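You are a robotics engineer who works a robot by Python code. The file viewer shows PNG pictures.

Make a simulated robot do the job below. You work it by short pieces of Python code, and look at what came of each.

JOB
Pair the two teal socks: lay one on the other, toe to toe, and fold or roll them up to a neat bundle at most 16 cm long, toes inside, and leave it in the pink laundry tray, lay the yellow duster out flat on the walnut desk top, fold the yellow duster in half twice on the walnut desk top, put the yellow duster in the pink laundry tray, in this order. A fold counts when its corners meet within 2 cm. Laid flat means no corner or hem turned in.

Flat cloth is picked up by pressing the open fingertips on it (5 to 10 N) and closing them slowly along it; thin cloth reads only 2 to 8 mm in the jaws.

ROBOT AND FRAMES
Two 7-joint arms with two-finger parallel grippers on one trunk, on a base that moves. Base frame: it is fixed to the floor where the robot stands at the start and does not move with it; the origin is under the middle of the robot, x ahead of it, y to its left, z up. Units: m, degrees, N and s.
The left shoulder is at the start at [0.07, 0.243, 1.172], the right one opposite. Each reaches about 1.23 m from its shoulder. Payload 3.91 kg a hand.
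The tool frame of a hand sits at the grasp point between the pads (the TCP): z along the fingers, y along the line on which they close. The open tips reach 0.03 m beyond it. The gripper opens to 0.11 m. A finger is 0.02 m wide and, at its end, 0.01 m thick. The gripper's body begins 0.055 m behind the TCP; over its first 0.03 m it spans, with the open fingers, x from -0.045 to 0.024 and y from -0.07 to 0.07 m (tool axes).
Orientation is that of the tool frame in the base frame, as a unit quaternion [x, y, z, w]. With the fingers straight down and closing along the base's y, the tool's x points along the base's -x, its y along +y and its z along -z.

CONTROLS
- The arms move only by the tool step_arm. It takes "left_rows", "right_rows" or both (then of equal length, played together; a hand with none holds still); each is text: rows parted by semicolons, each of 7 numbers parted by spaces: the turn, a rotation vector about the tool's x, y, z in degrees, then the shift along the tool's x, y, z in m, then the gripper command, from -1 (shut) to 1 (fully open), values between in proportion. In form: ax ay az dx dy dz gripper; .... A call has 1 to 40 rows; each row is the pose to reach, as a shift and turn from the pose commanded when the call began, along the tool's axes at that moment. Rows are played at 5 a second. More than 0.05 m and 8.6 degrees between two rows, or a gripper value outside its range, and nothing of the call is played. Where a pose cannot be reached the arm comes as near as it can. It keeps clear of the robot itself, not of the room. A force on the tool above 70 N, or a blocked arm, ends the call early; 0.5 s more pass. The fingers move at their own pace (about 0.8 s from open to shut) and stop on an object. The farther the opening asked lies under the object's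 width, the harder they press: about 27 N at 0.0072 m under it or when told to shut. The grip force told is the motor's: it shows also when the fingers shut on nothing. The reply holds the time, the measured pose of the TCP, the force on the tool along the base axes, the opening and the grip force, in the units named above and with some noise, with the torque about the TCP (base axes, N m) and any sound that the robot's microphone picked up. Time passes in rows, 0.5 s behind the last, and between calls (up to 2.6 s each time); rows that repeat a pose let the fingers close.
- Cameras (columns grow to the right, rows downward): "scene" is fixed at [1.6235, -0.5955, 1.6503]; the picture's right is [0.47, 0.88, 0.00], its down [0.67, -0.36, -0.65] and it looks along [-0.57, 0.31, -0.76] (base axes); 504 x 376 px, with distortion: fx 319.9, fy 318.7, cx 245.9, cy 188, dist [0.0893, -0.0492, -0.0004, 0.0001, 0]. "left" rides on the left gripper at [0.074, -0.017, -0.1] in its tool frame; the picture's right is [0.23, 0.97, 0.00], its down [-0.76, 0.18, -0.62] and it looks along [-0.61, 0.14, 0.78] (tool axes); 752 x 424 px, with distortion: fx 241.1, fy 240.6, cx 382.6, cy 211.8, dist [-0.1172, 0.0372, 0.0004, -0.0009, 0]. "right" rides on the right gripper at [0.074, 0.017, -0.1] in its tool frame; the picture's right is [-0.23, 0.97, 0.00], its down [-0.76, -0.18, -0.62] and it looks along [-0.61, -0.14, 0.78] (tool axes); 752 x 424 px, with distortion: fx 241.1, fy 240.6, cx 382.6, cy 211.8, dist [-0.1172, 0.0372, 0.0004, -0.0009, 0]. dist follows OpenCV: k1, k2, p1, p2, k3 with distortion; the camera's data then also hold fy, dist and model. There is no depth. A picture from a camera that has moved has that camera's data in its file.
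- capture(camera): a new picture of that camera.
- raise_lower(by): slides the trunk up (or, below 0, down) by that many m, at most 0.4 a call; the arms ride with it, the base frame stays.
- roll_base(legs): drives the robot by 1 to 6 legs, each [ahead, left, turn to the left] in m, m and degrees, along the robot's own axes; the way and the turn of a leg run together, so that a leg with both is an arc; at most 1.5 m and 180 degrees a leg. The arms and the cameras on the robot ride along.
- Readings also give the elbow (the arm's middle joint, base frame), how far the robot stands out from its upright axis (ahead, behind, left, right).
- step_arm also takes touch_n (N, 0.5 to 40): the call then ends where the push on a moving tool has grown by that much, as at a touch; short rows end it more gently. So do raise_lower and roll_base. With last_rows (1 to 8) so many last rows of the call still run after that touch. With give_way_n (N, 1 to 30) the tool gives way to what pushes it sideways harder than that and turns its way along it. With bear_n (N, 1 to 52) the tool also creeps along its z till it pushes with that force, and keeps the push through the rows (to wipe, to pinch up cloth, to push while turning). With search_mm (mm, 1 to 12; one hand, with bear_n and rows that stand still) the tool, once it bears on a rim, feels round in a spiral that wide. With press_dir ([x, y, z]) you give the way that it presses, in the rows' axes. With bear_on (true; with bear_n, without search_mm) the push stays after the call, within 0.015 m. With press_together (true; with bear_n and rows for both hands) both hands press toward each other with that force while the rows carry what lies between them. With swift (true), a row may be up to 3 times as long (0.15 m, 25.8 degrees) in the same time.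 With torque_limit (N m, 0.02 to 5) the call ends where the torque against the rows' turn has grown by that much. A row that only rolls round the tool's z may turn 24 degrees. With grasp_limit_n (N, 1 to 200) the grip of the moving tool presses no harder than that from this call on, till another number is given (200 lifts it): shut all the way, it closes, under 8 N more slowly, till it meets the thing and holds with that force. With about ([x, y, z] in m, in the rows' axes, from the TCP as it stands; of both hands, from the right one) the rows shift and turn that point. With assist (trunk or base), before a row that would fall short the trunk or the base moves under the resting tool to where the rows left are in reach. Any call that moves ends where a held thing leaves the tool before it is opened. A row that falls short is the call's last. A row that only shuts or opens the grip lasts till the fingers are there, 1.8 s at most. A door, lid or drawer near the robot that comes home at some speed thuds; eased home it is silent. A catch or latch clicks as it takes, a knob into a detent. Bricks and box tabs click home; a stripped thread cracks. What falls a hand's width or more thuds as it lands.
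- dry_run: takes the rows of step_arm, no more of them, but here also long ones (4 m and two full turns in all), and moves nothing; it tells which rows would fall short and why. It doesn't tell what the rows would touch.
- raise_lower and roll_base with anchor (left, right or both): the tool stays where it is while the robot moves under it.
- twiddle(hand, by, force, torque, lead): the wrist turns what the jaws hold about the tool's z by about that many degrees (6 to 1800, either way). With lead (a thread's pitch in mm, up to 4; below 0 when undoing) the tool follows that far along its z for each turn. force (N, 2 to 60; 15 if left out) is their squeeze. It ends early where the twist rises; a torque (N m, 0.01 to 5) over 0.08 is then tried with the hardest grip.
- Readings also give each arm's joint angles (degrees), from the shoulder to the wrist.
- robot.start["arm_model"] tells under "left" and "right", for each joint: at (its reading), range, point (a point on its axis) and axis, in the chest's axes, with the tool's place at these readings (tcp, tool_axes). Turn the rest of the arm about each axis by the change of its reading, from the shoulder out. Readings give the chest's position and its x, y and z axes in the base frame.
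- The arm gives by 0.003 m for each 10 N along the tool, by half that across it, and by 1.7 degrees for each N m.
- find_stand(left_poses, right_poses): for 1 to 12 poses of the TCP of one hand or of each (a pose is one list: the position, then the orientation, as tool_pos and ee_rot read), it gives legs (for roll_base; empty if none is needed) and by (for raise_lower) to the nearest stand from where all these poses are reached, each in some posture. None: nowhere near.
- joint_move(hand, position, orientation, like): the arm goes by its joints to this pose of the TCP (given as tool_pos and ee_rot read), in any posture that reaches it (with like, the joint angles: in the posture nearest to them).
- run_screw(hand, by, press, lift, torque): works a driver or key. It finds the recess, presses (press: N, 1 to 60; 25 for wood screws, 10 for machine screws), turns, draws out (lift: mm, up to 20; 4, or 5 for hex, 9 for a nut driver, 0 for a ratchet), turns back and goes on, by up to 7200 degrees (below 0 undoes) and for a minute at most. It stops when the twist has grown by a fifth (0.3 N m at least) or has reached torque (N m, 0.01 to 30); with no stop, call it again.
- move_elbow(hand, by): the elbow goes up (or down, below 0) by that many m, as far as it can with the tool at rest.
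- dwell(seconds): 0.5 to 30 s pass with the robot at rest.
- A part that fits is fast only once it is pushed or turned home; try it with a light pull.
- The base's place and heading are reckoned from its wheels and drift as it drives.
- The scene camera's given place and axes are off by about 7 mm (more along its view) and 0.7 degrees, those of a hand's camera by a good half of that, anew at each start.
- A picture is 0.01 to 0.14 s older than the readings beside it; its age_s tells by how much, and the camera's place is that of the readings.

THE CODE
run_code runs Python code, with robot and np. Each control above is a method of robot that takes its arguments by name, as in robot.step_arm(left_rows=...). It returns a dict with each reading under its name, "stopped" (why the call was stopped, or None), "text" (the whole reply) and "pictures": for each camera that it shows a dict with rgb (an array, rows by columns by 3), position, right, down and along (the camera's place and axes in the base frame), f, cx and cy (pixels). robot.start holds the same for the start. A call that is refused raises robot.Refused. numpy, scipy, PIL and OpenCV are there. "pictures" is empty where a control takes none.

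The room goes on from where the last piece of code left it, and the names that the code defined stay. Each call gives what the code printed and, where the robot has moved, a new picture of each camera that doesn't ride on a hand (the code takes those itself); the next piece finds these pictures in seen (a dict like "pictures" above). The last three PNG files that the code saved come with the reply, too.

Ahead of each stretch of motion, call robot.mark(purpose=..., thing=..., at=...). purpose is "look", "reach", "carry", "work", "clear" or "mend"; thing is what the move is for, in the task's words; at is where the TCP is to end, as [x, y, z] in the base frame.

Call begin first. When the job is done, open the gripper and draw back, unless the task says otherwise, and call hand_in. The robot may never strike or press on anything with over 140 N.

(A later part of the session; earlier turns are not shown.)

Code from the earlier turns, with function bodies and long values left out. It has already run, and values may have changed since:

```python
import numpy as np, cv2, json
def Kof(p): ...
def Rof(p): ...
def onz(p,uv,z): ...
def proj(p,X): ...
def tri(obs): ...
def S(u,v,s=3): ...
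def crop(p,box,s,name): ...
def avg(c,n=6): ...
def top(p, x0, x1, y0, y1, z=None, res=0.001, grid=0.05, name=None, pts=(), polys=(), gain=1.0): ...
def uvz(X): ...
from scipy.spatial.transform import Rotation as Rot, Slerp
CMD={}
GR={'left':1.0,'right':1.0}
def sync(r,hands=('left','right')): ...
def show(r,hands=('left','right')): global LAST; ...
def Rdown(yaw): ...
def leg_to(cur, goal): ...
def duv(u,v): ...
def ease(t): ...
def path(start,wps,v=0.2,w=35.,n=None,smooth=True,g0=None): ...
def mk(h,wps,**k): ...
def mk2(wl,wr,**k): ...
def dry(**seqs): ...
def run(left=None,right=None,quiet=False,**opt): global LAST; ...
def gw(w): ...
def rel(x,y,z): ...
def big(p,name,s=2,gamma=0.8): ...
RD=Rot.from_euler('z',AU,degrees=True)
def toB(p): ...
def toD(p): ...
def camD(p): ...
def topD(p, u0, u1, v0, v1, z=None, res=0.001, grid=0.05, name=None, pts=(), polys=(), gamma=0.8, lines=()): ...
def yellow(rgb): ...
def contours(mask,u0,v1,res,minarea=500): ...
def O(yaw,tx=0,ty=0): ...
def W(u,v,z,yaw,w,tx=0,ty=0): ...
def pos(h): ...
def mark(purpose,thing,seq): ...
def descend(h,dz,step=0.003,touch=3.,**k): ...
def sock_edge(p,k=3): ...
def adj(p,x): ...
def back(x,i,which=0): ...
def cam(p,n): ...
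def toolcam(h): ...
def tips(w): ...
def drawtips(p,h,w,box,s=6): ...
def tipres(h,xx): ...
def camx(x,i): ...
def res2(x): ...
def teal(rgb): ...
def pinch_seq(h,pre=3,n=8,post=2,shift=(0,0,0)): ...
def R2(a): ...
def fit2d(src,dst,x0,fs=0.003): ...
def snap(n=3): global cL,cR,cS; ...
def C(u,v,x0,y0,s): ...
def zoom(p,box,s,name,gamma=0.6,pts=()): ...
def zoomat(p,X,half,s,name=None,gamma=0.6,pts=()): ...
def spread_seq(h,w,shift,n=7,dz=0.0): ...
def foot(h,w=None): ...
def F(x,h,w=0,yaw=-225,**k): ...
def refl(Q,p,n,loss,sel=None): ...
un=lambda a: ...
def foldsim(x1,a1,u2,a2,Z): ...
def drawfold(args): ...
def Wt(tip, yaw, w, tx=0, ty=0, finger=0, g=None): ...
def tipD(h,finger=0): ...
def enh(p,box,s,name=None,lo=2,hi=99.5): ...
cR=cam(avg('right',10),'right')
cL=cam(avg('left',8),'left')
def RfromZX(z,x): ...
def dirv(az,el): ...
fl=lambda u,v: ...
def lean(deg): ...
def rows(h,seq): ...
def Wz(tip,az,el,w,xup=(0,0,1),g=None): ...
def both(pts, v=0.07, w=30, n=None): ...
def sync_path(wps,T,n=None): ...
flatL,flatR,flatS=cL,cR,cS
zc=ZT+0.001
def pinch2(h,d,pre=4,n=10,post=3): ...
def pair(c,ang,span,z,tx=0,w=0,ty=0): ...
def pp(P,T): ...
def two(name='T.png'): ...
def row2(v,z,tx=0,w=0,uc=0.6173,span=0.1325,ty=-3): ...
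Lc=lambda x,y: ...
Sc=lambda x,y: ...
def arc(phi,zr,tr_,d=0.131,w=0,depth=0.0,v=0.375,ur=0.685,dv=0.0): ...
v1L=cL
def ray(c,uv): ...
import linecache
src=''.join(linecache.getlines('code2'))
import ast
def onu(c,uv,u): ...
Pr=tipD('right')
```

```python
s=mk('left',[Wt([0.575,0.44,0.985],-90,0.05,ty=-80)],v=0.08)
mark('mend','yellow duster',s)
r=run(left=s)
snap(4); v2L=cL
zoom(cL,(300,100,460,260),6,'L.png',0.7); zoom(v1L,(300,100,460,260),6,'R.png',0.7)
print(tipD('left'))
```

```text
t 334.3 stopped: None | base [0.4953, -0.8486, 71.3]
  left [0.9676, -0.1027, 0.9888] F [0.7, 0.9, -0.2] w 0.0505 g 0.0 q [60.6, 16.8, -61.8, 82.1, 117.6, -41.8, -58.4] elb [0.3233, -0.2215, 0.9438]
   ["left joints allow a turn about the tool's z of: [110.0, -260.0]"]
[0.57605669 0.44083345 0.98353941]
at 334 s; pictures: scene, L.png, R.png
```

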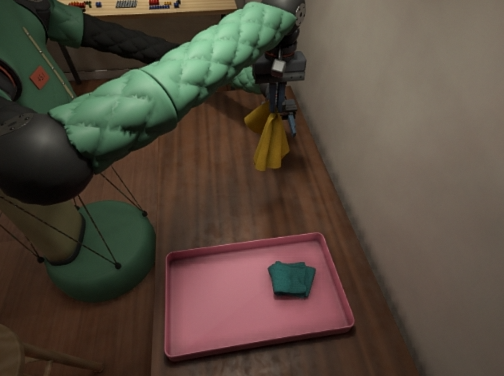

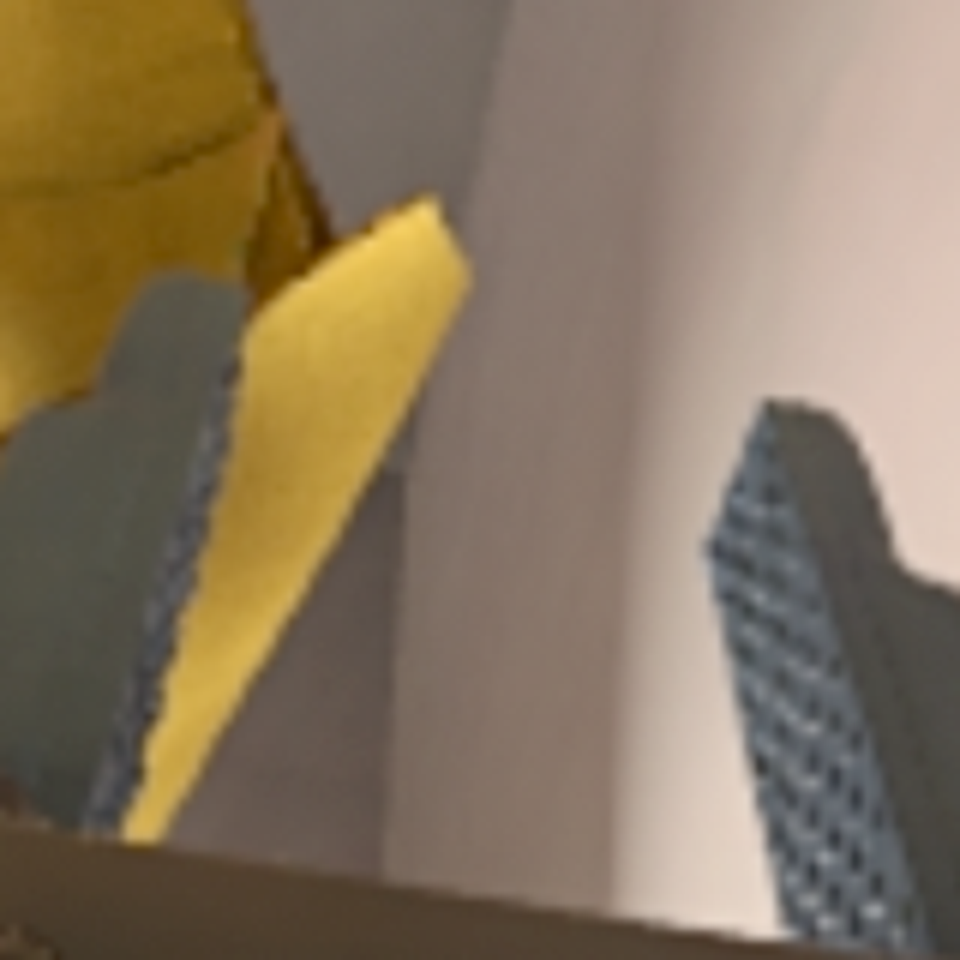

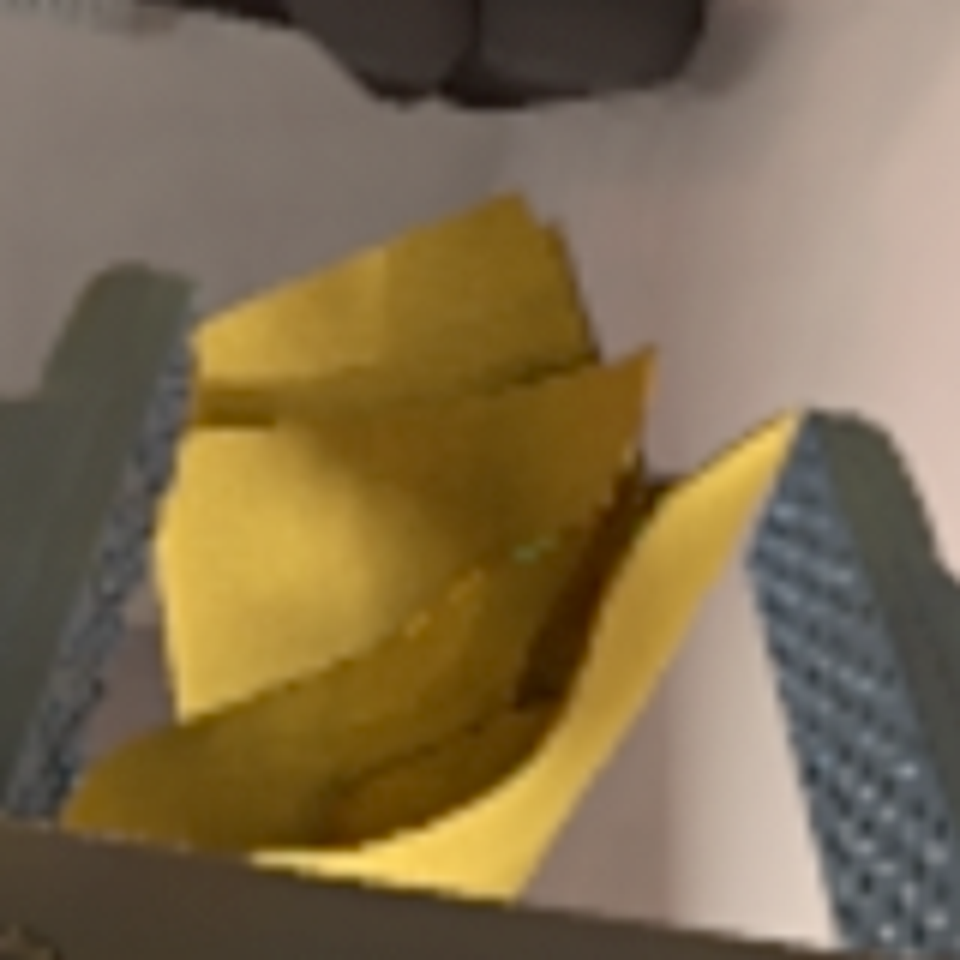

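```python
Z=lambda x,y:C(x,y,300,100,6)
FL=tri([(v2L,Z(432,197)),(v1L,Z(803,405))]); print('FL',FL)
print('NL',tri([(v2L,Z(278,112)),(v1L,Z(653,345))]))
# edge curve: match by epipolar
e1p=np.array([(803,405),(740,440),(690,475),(655,510),(615,590),(585,665),(545,745)],float)
tt=np.linspace(0,len(e1p)-1,200); E1=np.c_[np.interp(tt,range(len(e1p)),e1p[:,0]),np.interp(tt,range(len(e1p)),e1p[:,1])]
for p2 in [(380,220),(330,250),(285,290),(247,335)]:
    best=min((tri([(v2L,Z(*p2)),(v1L,Z(*e))]) for e in E1),key=lambda t:t[1][0]); print(p2,np.round(best[0],3),round(best[1][0],4))
e1p=np.array([(803,410),(745,540),(680,640),(600,770),(520,895)],float)
tt=np.linspace(0,len(e1p)-1,200); E1=np.c_[np.interp(tt,range(len(e1p)),e1p[:,0]),np.interp(tt,range(len(e1p)),e1p[:,1])]
for p2 in [(472,275),(420,385),(340,530),(250,690)]:
    best=min((tri([(v2L,Z(*p2)),(v1L,Z(*e))]) for e in E1),key=lambda t:t[1][0]); print('far sil',p2,np.round(best[0],3),round(best[1][0],4))
```

```text
FL (array([0.60542023, 0.43264518, 0.96696948]), [0.00024712665299889407, 0.00024712665299859776])
NL (array([0.63044719, 0.41231638, 0.96518289]), [4.0621437426901446e-05, 4.062143742697616e-05])
(380, 220) [0.604 0.427 0.971] 0.0
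(330, 250) [0.604 0.422 0.975] 0.0
(285, 290) [0.607 0.418 0.982] 0.0
(247, 335) [0.608 0.414 0.989] 0.0
far sil (472, 275) [0.638 0.442 0.982] 0.0001
far sil (420, 385) [0.635 0.438 0.999] 0.0001
far sil (340, 530) [0.638 0.431 1.025] 0.0001
far sil (250, 690) [0.638 0.421 1.055] 0.0001
at 334 s; pictures: none, as the robot has not moved
```

```python
def Wr(tip,R,w,g=None): return (toB(np.array(tip,float))-R.apply([0,0,0.03]),R,gw(w) if g is None else g)
for rho in (25,-25):
    Rg=O(-90,0,-83)*Rot.from_euler('z',rho,degrees=True); y=RD.inv().apply(Rg.apply([0,1,0]))
    if y[1]*y[2]>0: break
print(rho,y)
s=mk('left',[Wr([0.592,0.4325,0.988],Rg,0.04),Wr([0.629,0.4325,0.985],Rg,0.04)],v=0.045)
dry(left=s)
mark('mend','yellow duster',s)
r=run(left=s)
snap(4)
zoom(cL,(300,100,460,260),6,'L.png',0.7)
print(tipD('left'))
```

```text
25 [0.05150421 0.90630779 0.41946813]
DRY every row is in reach
t 336.7 stopped: None | base [0.4953, -0.8486, 71.3]
  left [1.0169, -0.1261, 0.989] F [0.3, 0.4, 0.5] w 0.0405 g 0.1 q [57.7, 10.9, -58.2, 79.8, 113.4, -41.5, -83.2] elb [0.3714, -0.2404, 0.9152]
   ["left joints allow a turn about the tool's z of: [90.0, -280.0]"]
[0.63053819 0.43505867 0.98526589]
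at 337 s; pictures: scene, L.png
```

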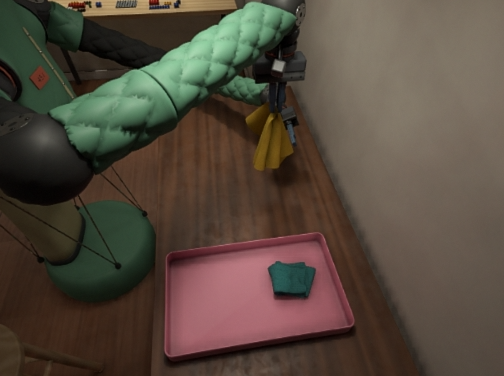

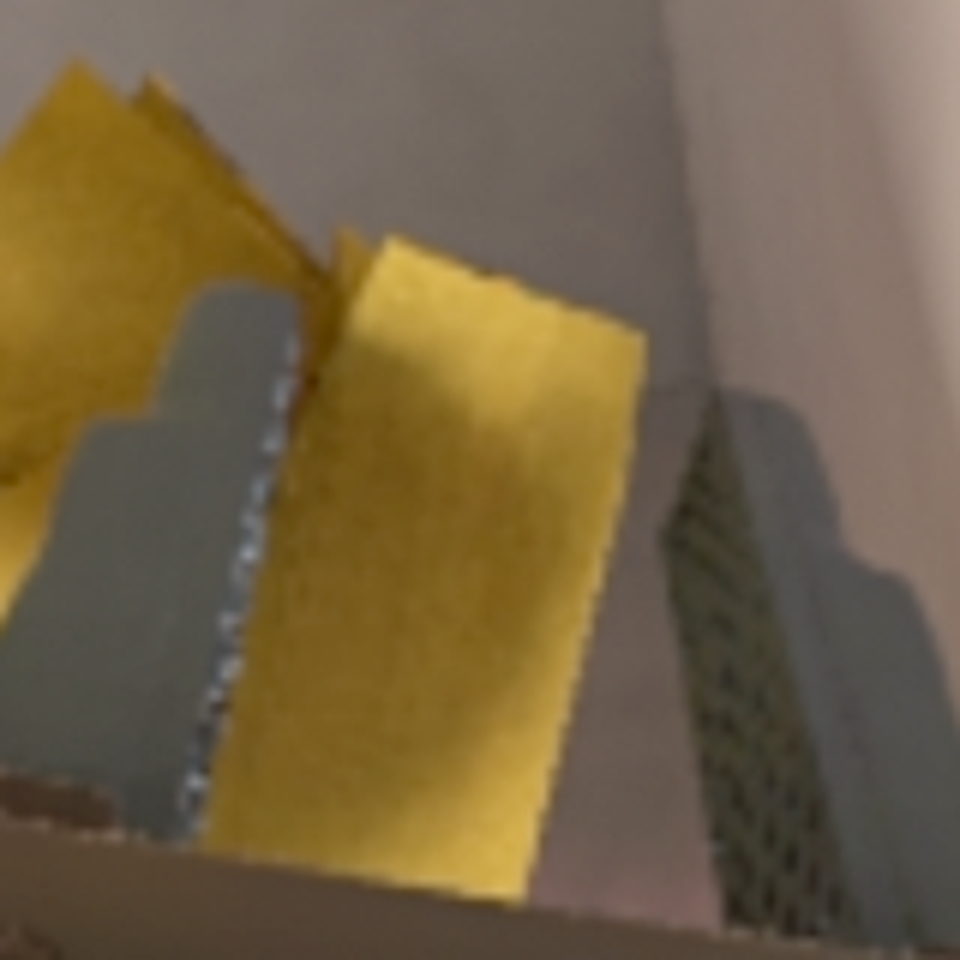

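```python
for n,X in [('FL',[0.6054,0.4326,0.967]),('a',[0.608,0.414,0.989]),('b',[0.638,0.442,0.982]),('NL',[0.6304,0.4123,0.9652]),('tip',tipD('left'))]:
    print(n,np.round((proj(cL,np.array([X],float))[0]-[300,100])*6))
print(tri([(cL,Z(388,237)),(v2L,Z(432,197))]))
print([np.round(onu(cL,Z(388,237),u),3) for u in (0.60,0.615,0.63,0.645)])
print([np.round(onu(cL,Z(645,337),u),3) for u in (0.63,0.645,0.66)])
snap(4); zoom(cR,(290,60,470,220),5,'R.png',0.6); zoom(cS,(230,90,320,180),10,'S.png',0.7); zoom(cL,(300,100,460,260),6,'L.png',0.7)
```

```text
FL [393. 340.]
a [258. 595.]
b [537. 356.]
NL [208. 282.]
tip [478. 423.]
(array([0.62454514, 0.43242366, 0.96682766]), [0.00394804031674779, 0.003948040316747681])
[array([0.6  , 0.435, 0.957]), array([0.615, 0.433, 0.961]), array([0.63 , 0.431, 0.964]), array([0.645, 0.428, 0.968])]
[array([0.63 , 0.453, 0.979]), array([0.645, 0.453, 0.984]), array([0.66 , 0.454, 0.989])]
at 337 s; pictures: R.png, S.png, L.png
```

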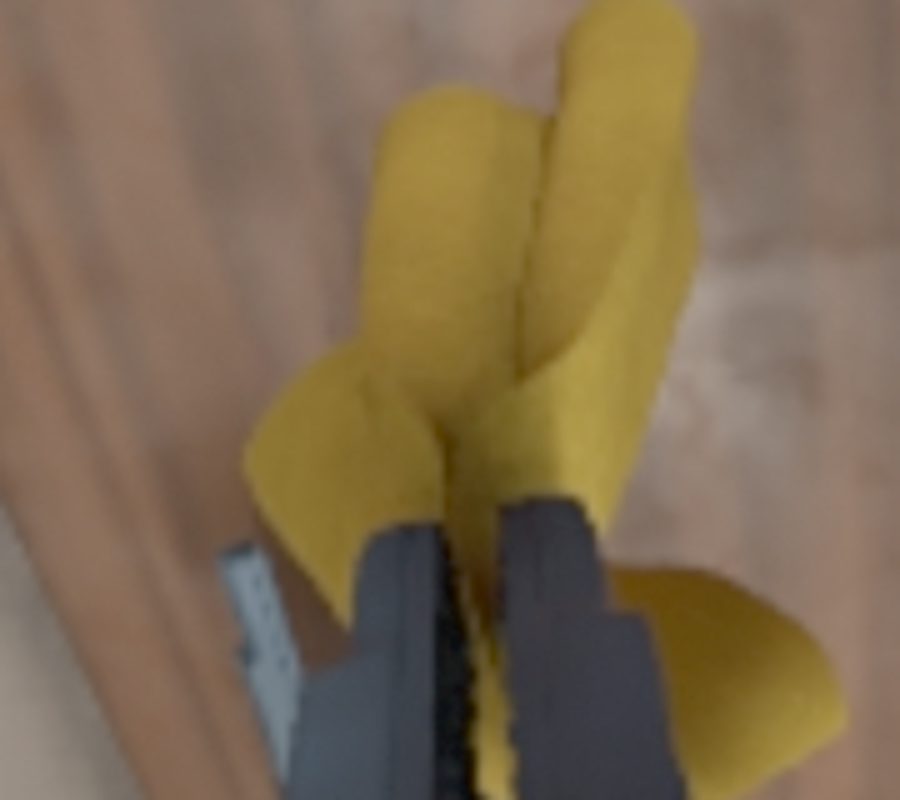

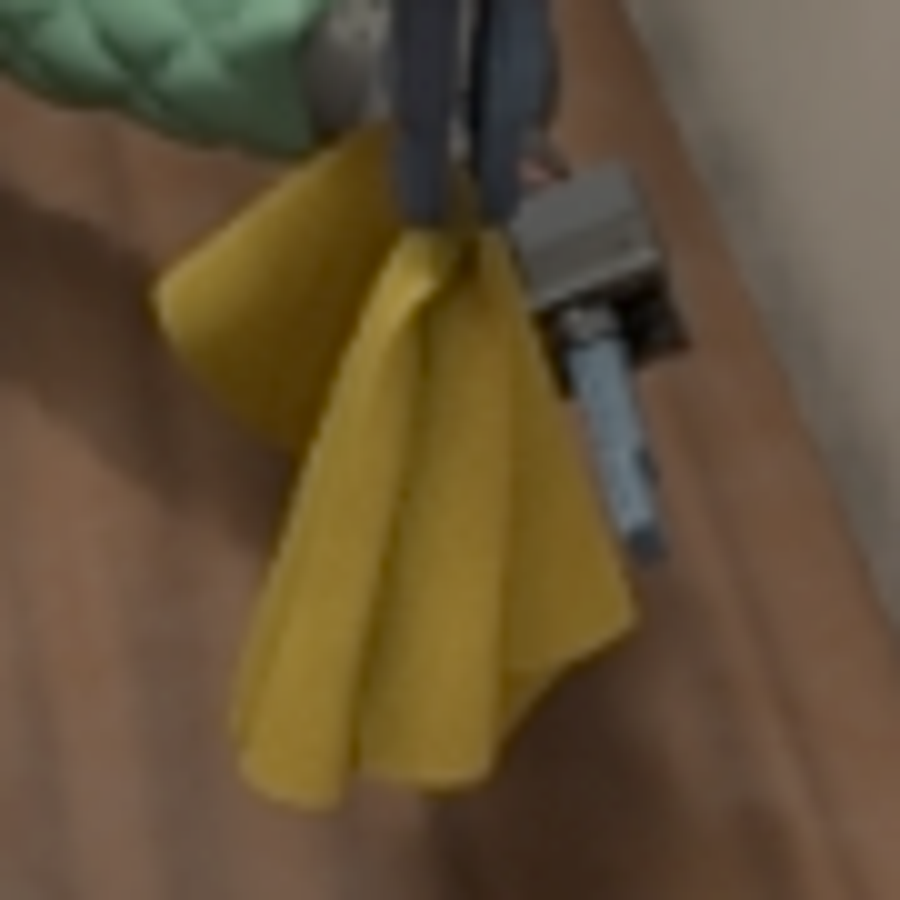

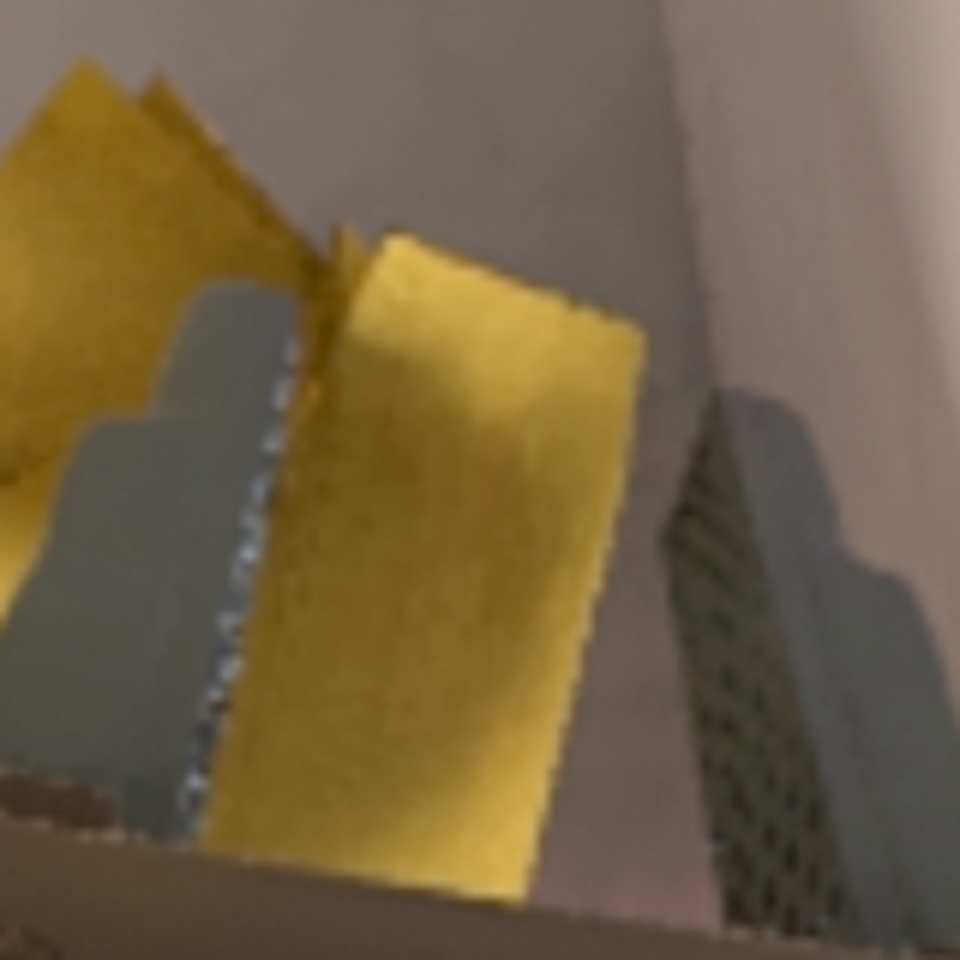

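```python
s=mk('left',[Wr([0.618,0.436,0.968],Rg,0.04),Wr([0.624,0.438,0.945],Rg,0.04)],v=0.05)
mark('mend','yellow duster',s)
r=run(left=s)
```

```text
t 338.9 stopped: None | base [0.4954, -0.8486, 71.3]
  left [1.0124, -0.1196, 0.9492] F [-0.9, 0.2, -1.1] w 0.0405 g 0.2 q [55.1, 10.6, -57.7, 77.7, 114.5, -42.4, -87.7] elb [0.3724, -0.255, 0.8936]
   ["left joints allow a turn about the tool's z of: [80.0, -280.0]"]
at 339 s; pictures: scene
```

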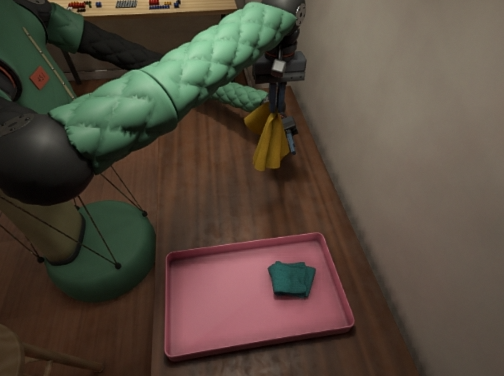

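```python
snap(2); v3L=cL
zoom(cL,(300,100,460,260),6,'L.png',0.7)
for n,X in [('FL',[0.6054,0.4326,0.967]),('a',[0.608,0.414,0.989]),('b',[0.638,0.442,0.982]),('NL',[0.6304,0.4123,0.9652]),('tip',tipD('left'))]:
    print(n,np.round((proj(cL,np.array([X],float))[0]-[300,100])*6))
print(tipD('left'))
```

```text
FL [450. 720.]
a [331. 896.]
b [563. 659.]
NL [284. 615.]
tip [478. 435.]
[0.62415284 0.43963031 0.94546117]
at 339 s; pictures: L.png
```

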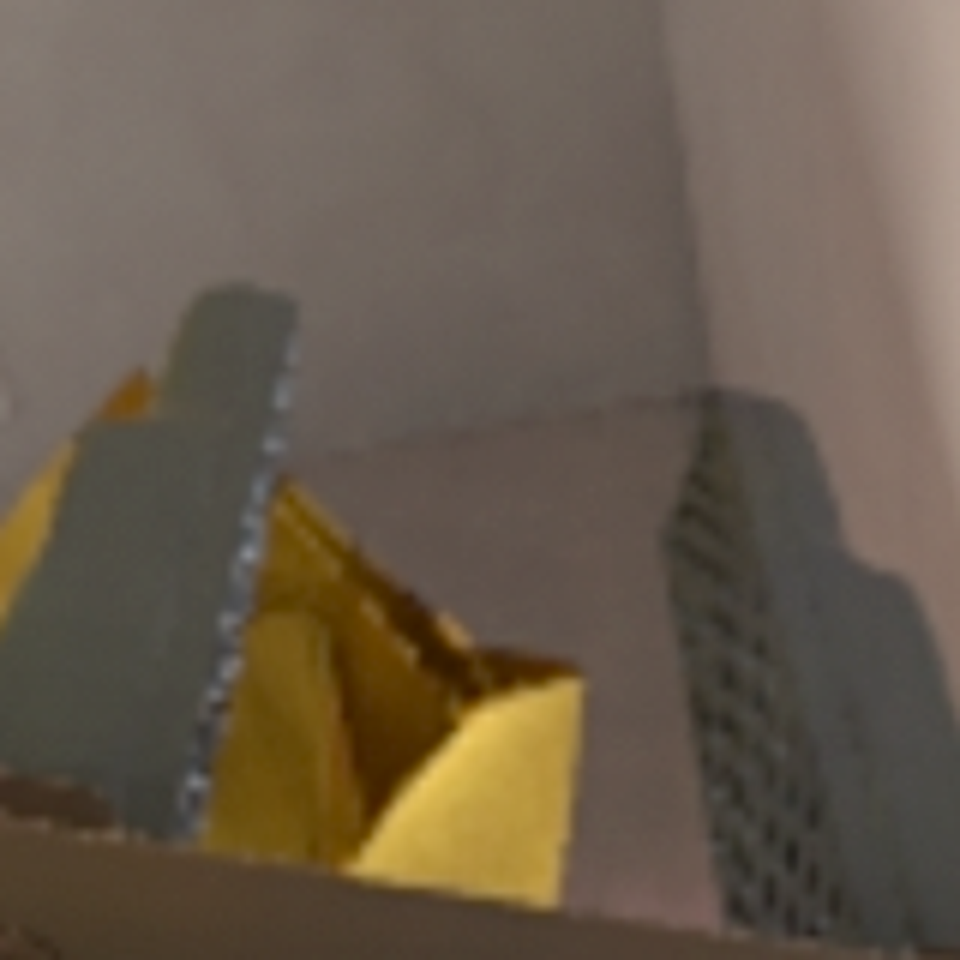

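```python
def epi(ca,pa,cb,poly):
    poly=np.array(poly,float); tt=np.linspace(0,len(poly)-1,200); E=np.c_[np.interp(tt,range(len(poly)),poly[:,0]),np.interp(tt,range(len(poly)),poly[:,1])]
    return min((tri([(ca,Z(*pa)),(cb,Z(*e))]) for e in E),key=lambda t:t[1][0])
t0=tipD('left'); Rt=RD.inv()*CMD['left'][1]
tf=lambda X:np.round(Rt.inv().apply(np.array(X)-t0),4)
for p2 in [(278,112),(262,180),(250,235),(240,285)]:
    b=epi(v2L,p2,v1L,[(653,345),(645,400),(635,460),(590,505),(530,545),(470,575),(400,625)]); print('NL hem',np.round(b[0],3),tf(b[0]),round(b[1][0],4))
for X in ([0.6054,0.4326,0.967],[0.604,0.422,0.975],[0.608,0.414,0.989],[0.638,0.442,0.982],[0.635,0.438,0.999]): print('FL',tf(X))
```

```text
NL hem [0.63  0.412 0.965] [-0.03   -0.0162  0.0038] 0.0
NL hem [0.625 0.412 0.973] [-0.0367 -0.0133 -0.0023] 0.0
NL hem [0.622 0.412 0.98 ] [-0.0423 -0.0109 -0.0064] 0.0001
NL hem [0.626 0.411 0.987] [-0.0499 -0.008  -0.0031] 0.0
FL [-0.0203  0.0017 -0.0212]
FL [-0.0318 -0.0046 -0.0236]
FL [-0.0482 -0.0058 -0.0213]
FL [-0.0334  0.0182  0.0093]
FL [-0.05    0.0215  0.0042]
at 339 s; pictures: none, as the robot has not moved
```

```python
p,R=CMD['left']
s=mk('left',[(p+R.apply([-0.034,0.006,-0.004]),R,GR['left'])],v=0.04)
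mark('mend','yellow duster',s)
r=run(left=s)
snap(3)
zoom(cL,(300,100,460,260),6,'L.png',0.7); print(tipD('left'))
for n,X in [('FL',[0.6054,0.4326,0.967]),('a',[0.608,0.414,0.989]),('b',[0.638,0.442,0.982]),('NL',[0.6304,0.4123,0.9652]),('tip',tipD('left'))]:
    print(n,np.round((proj(cL,np.array([X],float))[0]-[300,100])*6))
```

```text
t 341.0 stopped: None | base [0.4954, -0.8486, 71.3]
  left [1.0121, -0.128, 0.9824] F [0.5, -1.5, 0.0] w 0.0405 g 0.0 q [57.1, 11.6, -58.5, 80.5, 113.7, -41.1, -83.7] elb [0.3637, -0.2428, 0.9092]
   ["left joints allow a turn about the tool's z of: [90.0, -280.0]"]
[0.62662836 0.43159776 0.97866117]
FL [463. 391.]
a [325. 631.]
b [588. 395.]
NL [274. 326.]
tip [486. 424.]
at 341 s; pictures: scene, L.png
```

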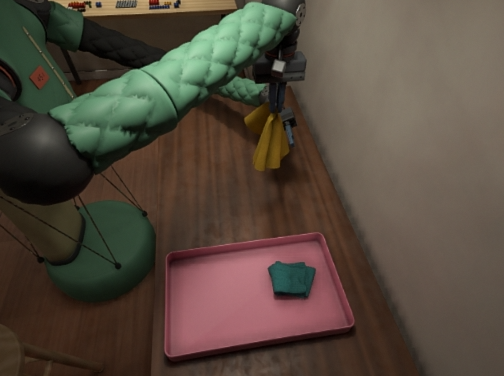

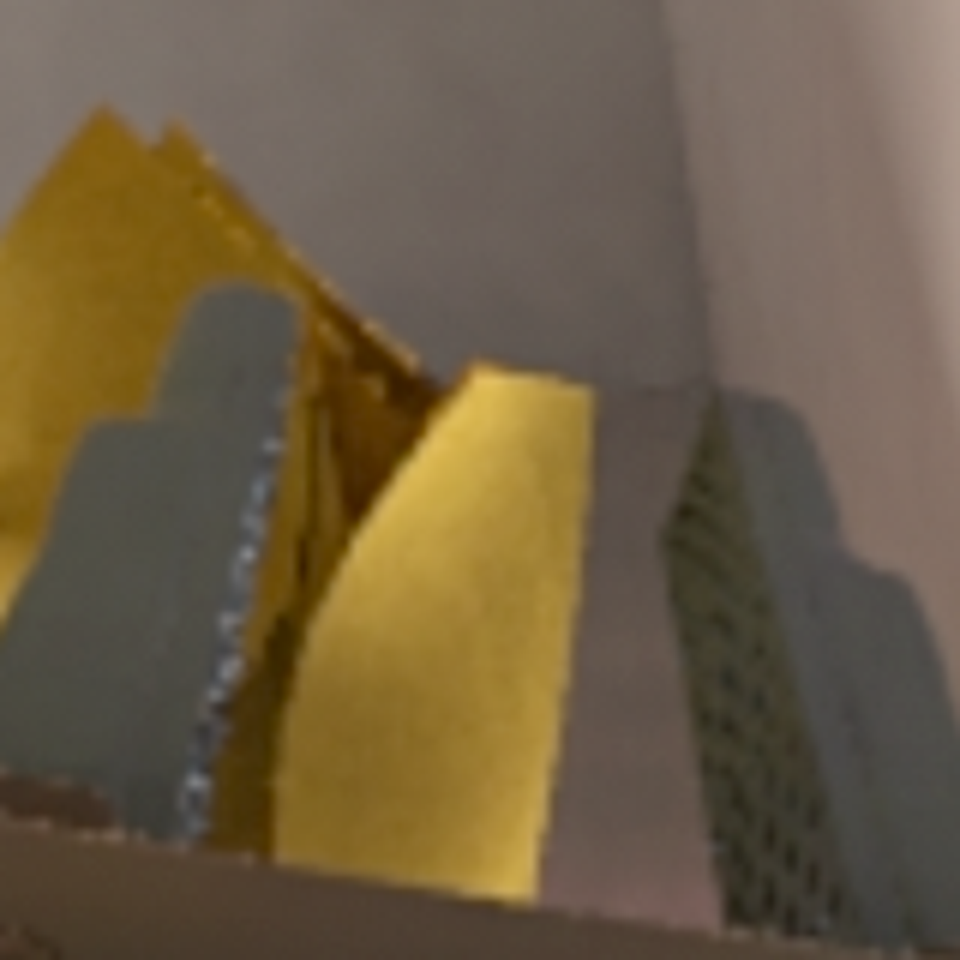

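```python
p,R=CMD['left']; g0=GR['left']
s=[(p,R,g0+(-1-g0)*(i+1)/4) for i in range(4)]+[(p,R,-1.)]
robot.mark(purpose='mend',thing='yellow duster',at=list(p))
r=run(left=s)
snap(3)
zoom(cL,(300,100,460,260),6,'L.png',0.7)
```

```text
t 352.0 stopped: None | base [0.4954, -0.8486, 71.3]
  left [1.0117, -0.1282, 0.9824] F [0.3, 0.1, -1.0] w 0.0032 g 5.7 q [57.2, 11.6, -58.6, 80.5, 113.6, -41.3, -83.5] elb [0.3637, -0.2428, 0.9092]
   ["left joints allow a turn about the tool's z of: [90.0, -280.0]"]
at 352 s; pictures: scene, L.png
```

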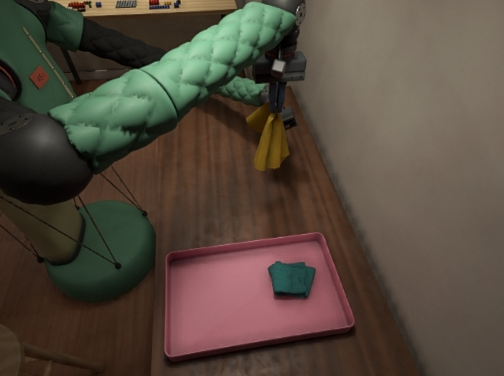

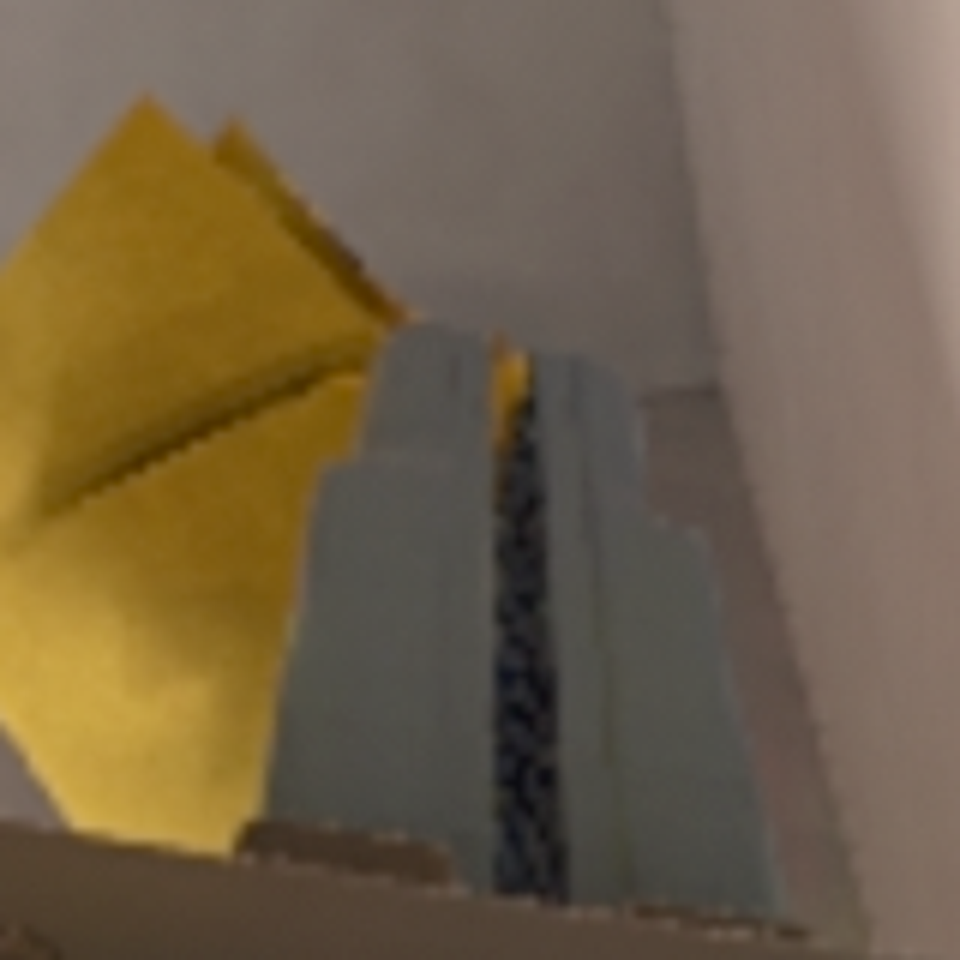

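```python
s=mk('left',[Wr([0.585,0.415,1.005],O(-90,0,-70)*Rot.from_euler('z',12,degrees=True),0,-1.),Wt([0.535,0.385,1.07],-90,0,ty=-45,g=-1.)],v=0.09)
dry(left=s)
mark('mend','yellow duster',s)
r=run(left=s)
snap(3)
zoom(cL,(250,20,490,260),4,'L.png',0.7)
```

```text
DRY every row is in reach
t 354.6 stopped: None | base [0.4954, -0.8486, 71.3]
  left [0.9198, -0.1425, 1.0932] F [-0.3, 0.1, 0.8] w 0.0032 g 5.8 q [85.7, 22.1, -78.6, 92.1, 103.4, -58.0, -24.6] elb [0.295, -0.1635, 1.1546]
   ["left joints allow a turn about the tool's z of: [140.0, -230.0]"]
at 355 s; pictures: scene, L.png
```

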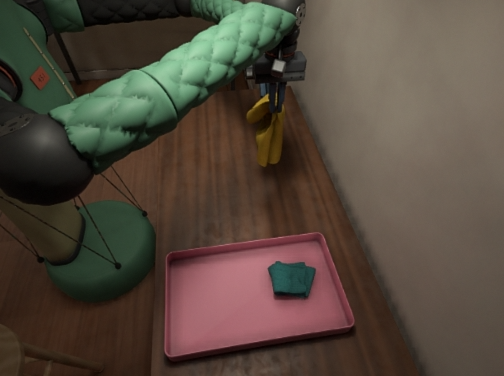

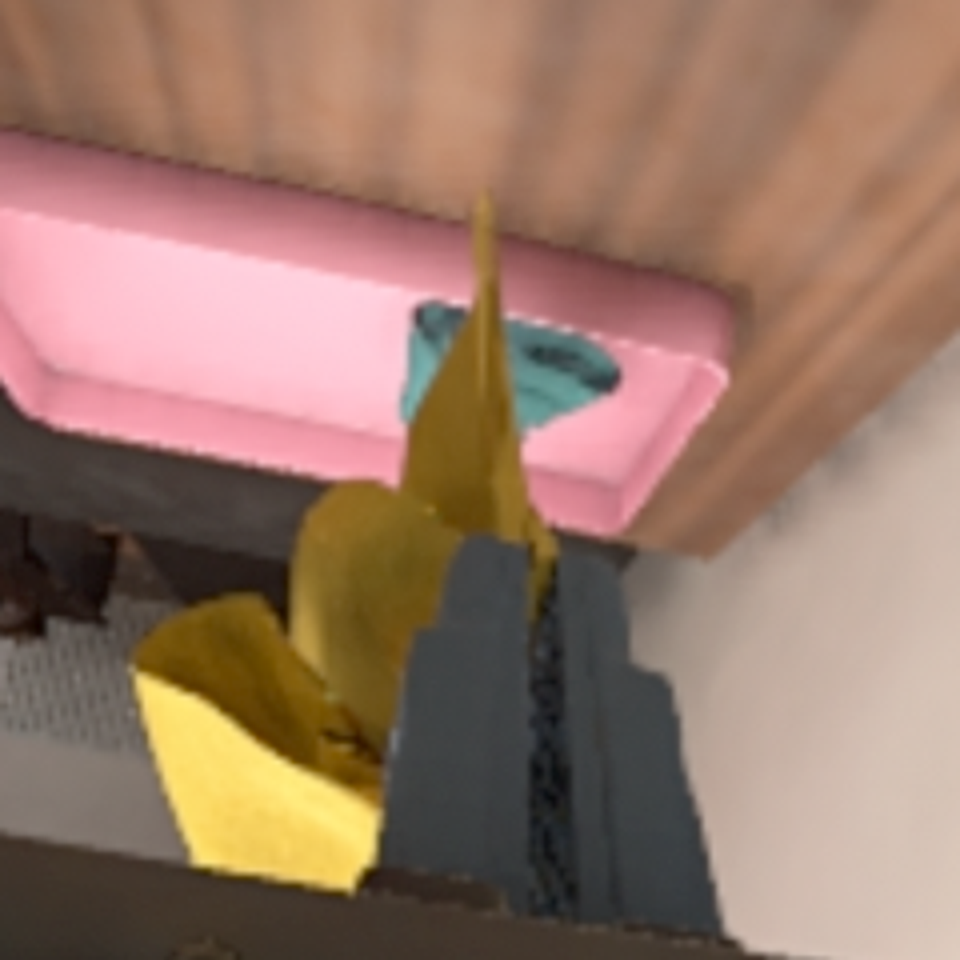

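```python
snap(6)
zoom(cL,(270,50,430,250),5,'L.png',0.6); zoom(cR,(290,40,490,260),4,'R.png',0.6); zoom(cS,(230,80,320,180),10,'S.png',0.7)
print(tipD('left'))
```

```text
[0.53556463 0.38743663 1.07189363]
at 356 s; pictures: L.png, R.png, S.png
```

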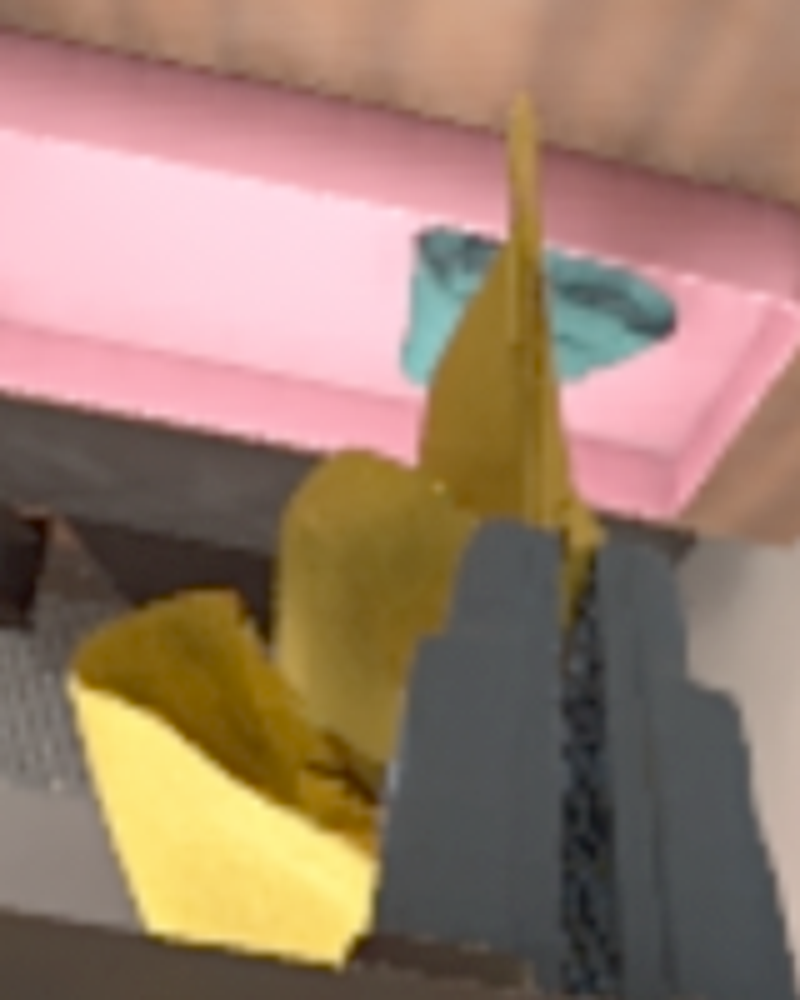

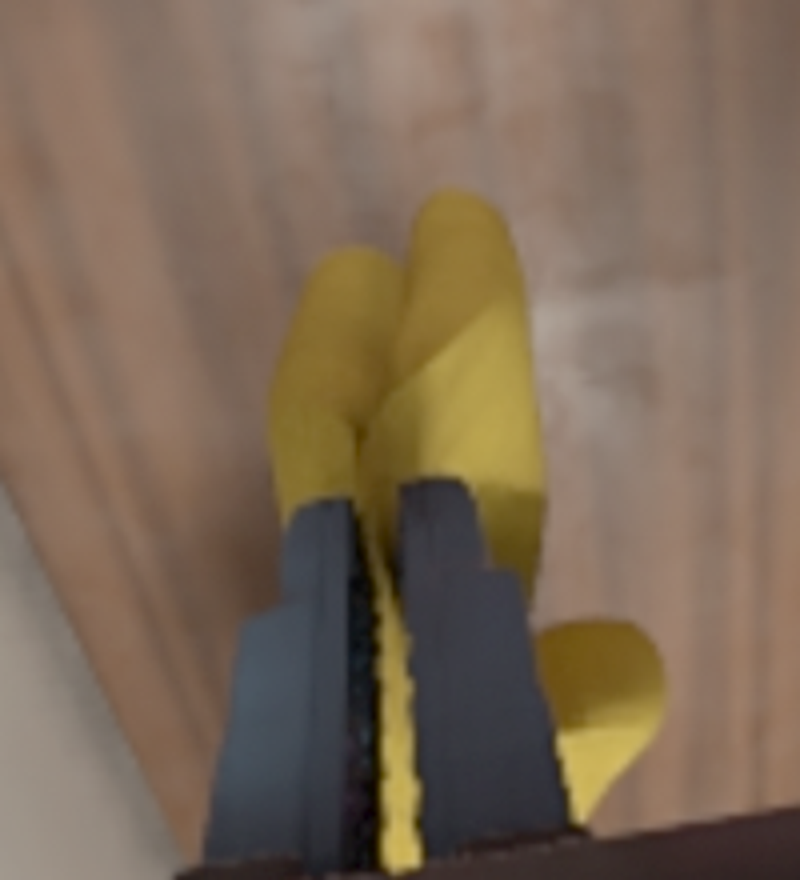

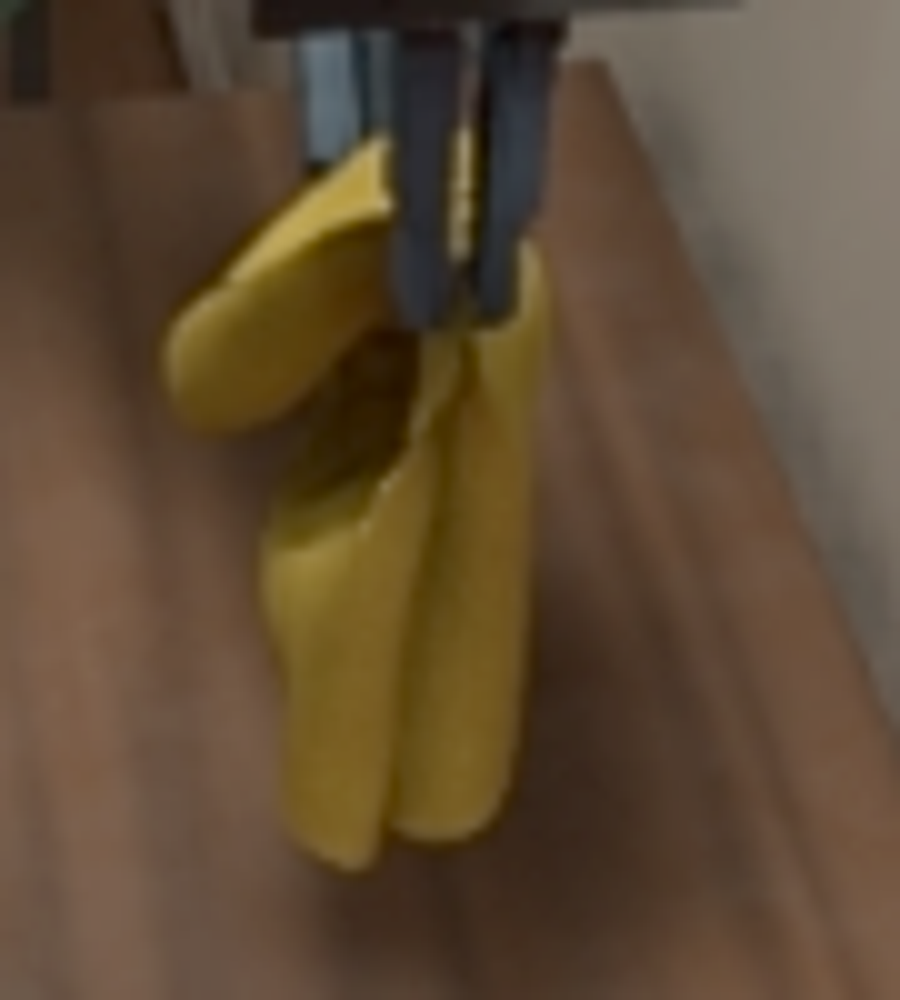

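```python
pg=toB(np.array([0.6266,0.4316,0.9787]))-Rg.apply([0,0,0.03]); pg=pg+np.array([0,0,0.0])
s=mk('left',[Wr([0.585,0.415,1.005],O(-90,0,-70)*Rot.from_euler('z',12,degrees=True),0,-1.),(pg,Rg,-1.)],v=0.09)
s+=[(pg+Rg.apply([0,0,-0.008*k/5]),Rg,gw(0.02*min(1,k/3))) for k in range(1,6)]
mark('mend','yellow duster',s)
r=run(left=s)
```

```text
t 359.1 stopped: None | base [0.4954, -0.8486, 71.3]
  left [1.0056, -0.1237, 0.9856] F [0.0, 0.9, 0.4] w 0.0198 g 0.1 q [57.4, 12.0, -58.6, 80.4, 114.7, -41.4, -84.3] elb [0.3626, -0.2416, 0.9157]
   ["left joints allow a turn about the tool's z of: [90.0, -280.0]"]
at 359 s; pictures: scene
```

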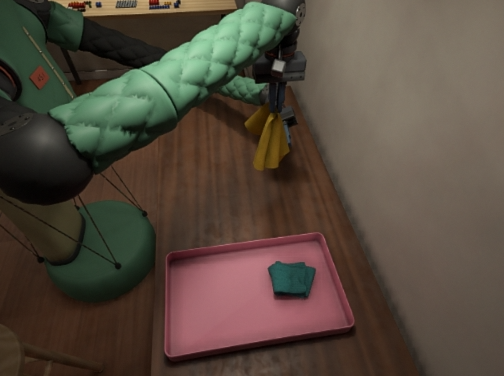

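```python
snap(3)
zoom(cL,(320,110,440,230),8,'L.png',0.7); print(tipD('left'))
for n,X in [('FL',[0.6054,0.4326,0.967]),('a',[0.608,0.414,0.989]),('b',[0.638,0.442,0.982]),('NL',[0.6304,0.4123,0.9652]),('tip',tipD('left'))]:
    print(n,np.round((proj(cL,np.array([X],float))[0]-[320,110])*8))
```

```text
[0.61908932 0.43341066 0.98196183]
FL [434. 392.]
a [259. 705.]
b [601. 406.]
NL [194. 314.]
tip [497. 512.]
at 360 s; pictures: L.png
```

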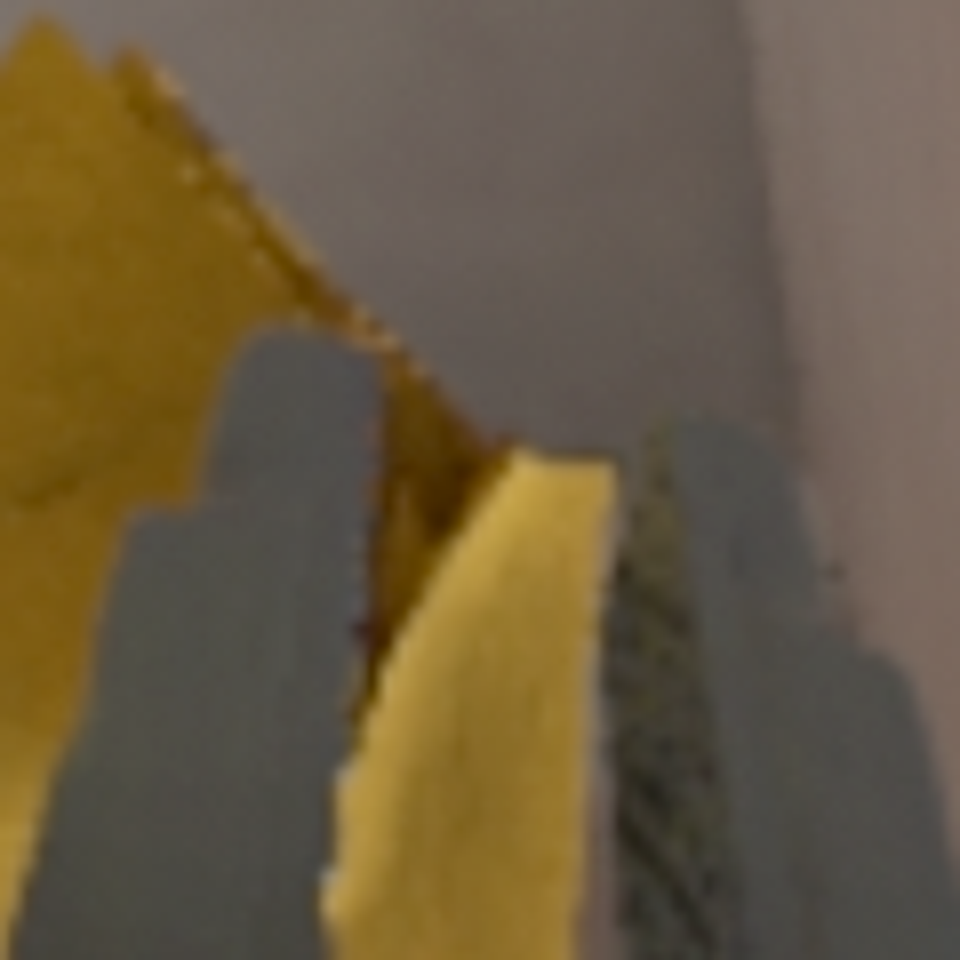

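```python
p,R=CMD['left']; g0=GR['left']
s=[(p+R.apply([0.002*k/3,0,0.009*k/3]),R,g0) for k in (1,2,3)]; s+=[(s[-1][0],R,-1.)]
mark('mend','yellow duster',s)
r=run(left=s)
snap(3)
zoom(cL,(320,110,440,230),8,'L.png',0.7); print(tipD('left'))
```

```text
t 360.9 stopped: None | base [0.4954, -0.8486, 71.3]
  left [1.0139, -0.1278, 0.981] F [-0.9, -0.8, -0.5] w 0.0024 g 26.9 q [57.3, 11.3, -58.7, 79.8, 114.3, -41.3, -84.3] elb [0.3694, -0.2399, 0.91]
   ["left joints allow a turn about the tool's z of: [90.0, -280.0]"]
[0.62826545 0.43228128 0.97728071]
at 361 s; pictures: scene, L.png
```

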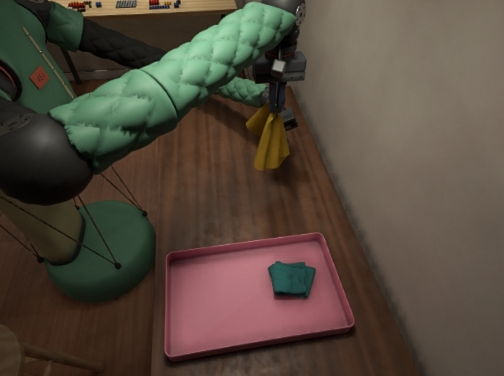

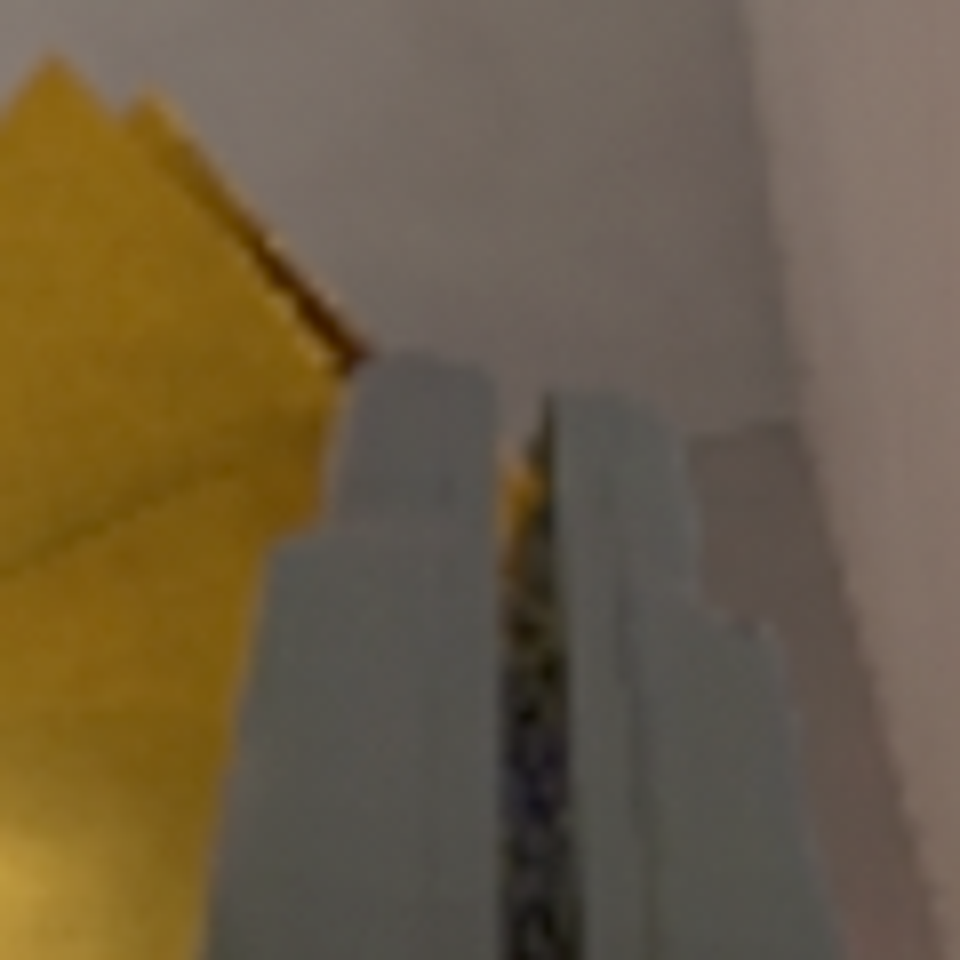

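```python
s=mk('left',[Wr([0.585,0.415,1.005],O(-90,0,-70)*Rot.from_euler('z',12,degrees=True),0,-1.),Wt([0.53,0.385,1.07],-90,0,ty=-45,g=-1.),Wt([0.505,0.375,1.165],-90,0,ty=-15,g=-1.)],v=0.11)
dry(left=s)
mark('mend','yellow duster',s)
r=run(left=s)
snap(3)
zoom(cL,(250,0,490,240),4,'L.png',0.7); zoom(cS,(210,70,320,180),8,'S.png',0.7)
```

```text
DRY every row is in reach
t 364.9 stopped: None | base [0.4953, -0.8486, 71.3]
  left [0.9028, -0.147, 1.1964] F [0.0, -0.3, 0.4] w 0.0024 g 26.9 q [103.0, 15.4, -85.6, 85.3, 106.2, -84.3, -18.7] elb [0.3541, -0.1792, 1.3089]
   ["left joints allow a turn about the tool's z of: [150.0, -220.0]"]
at 365 s; pictures: scene, L.png, S.png
```

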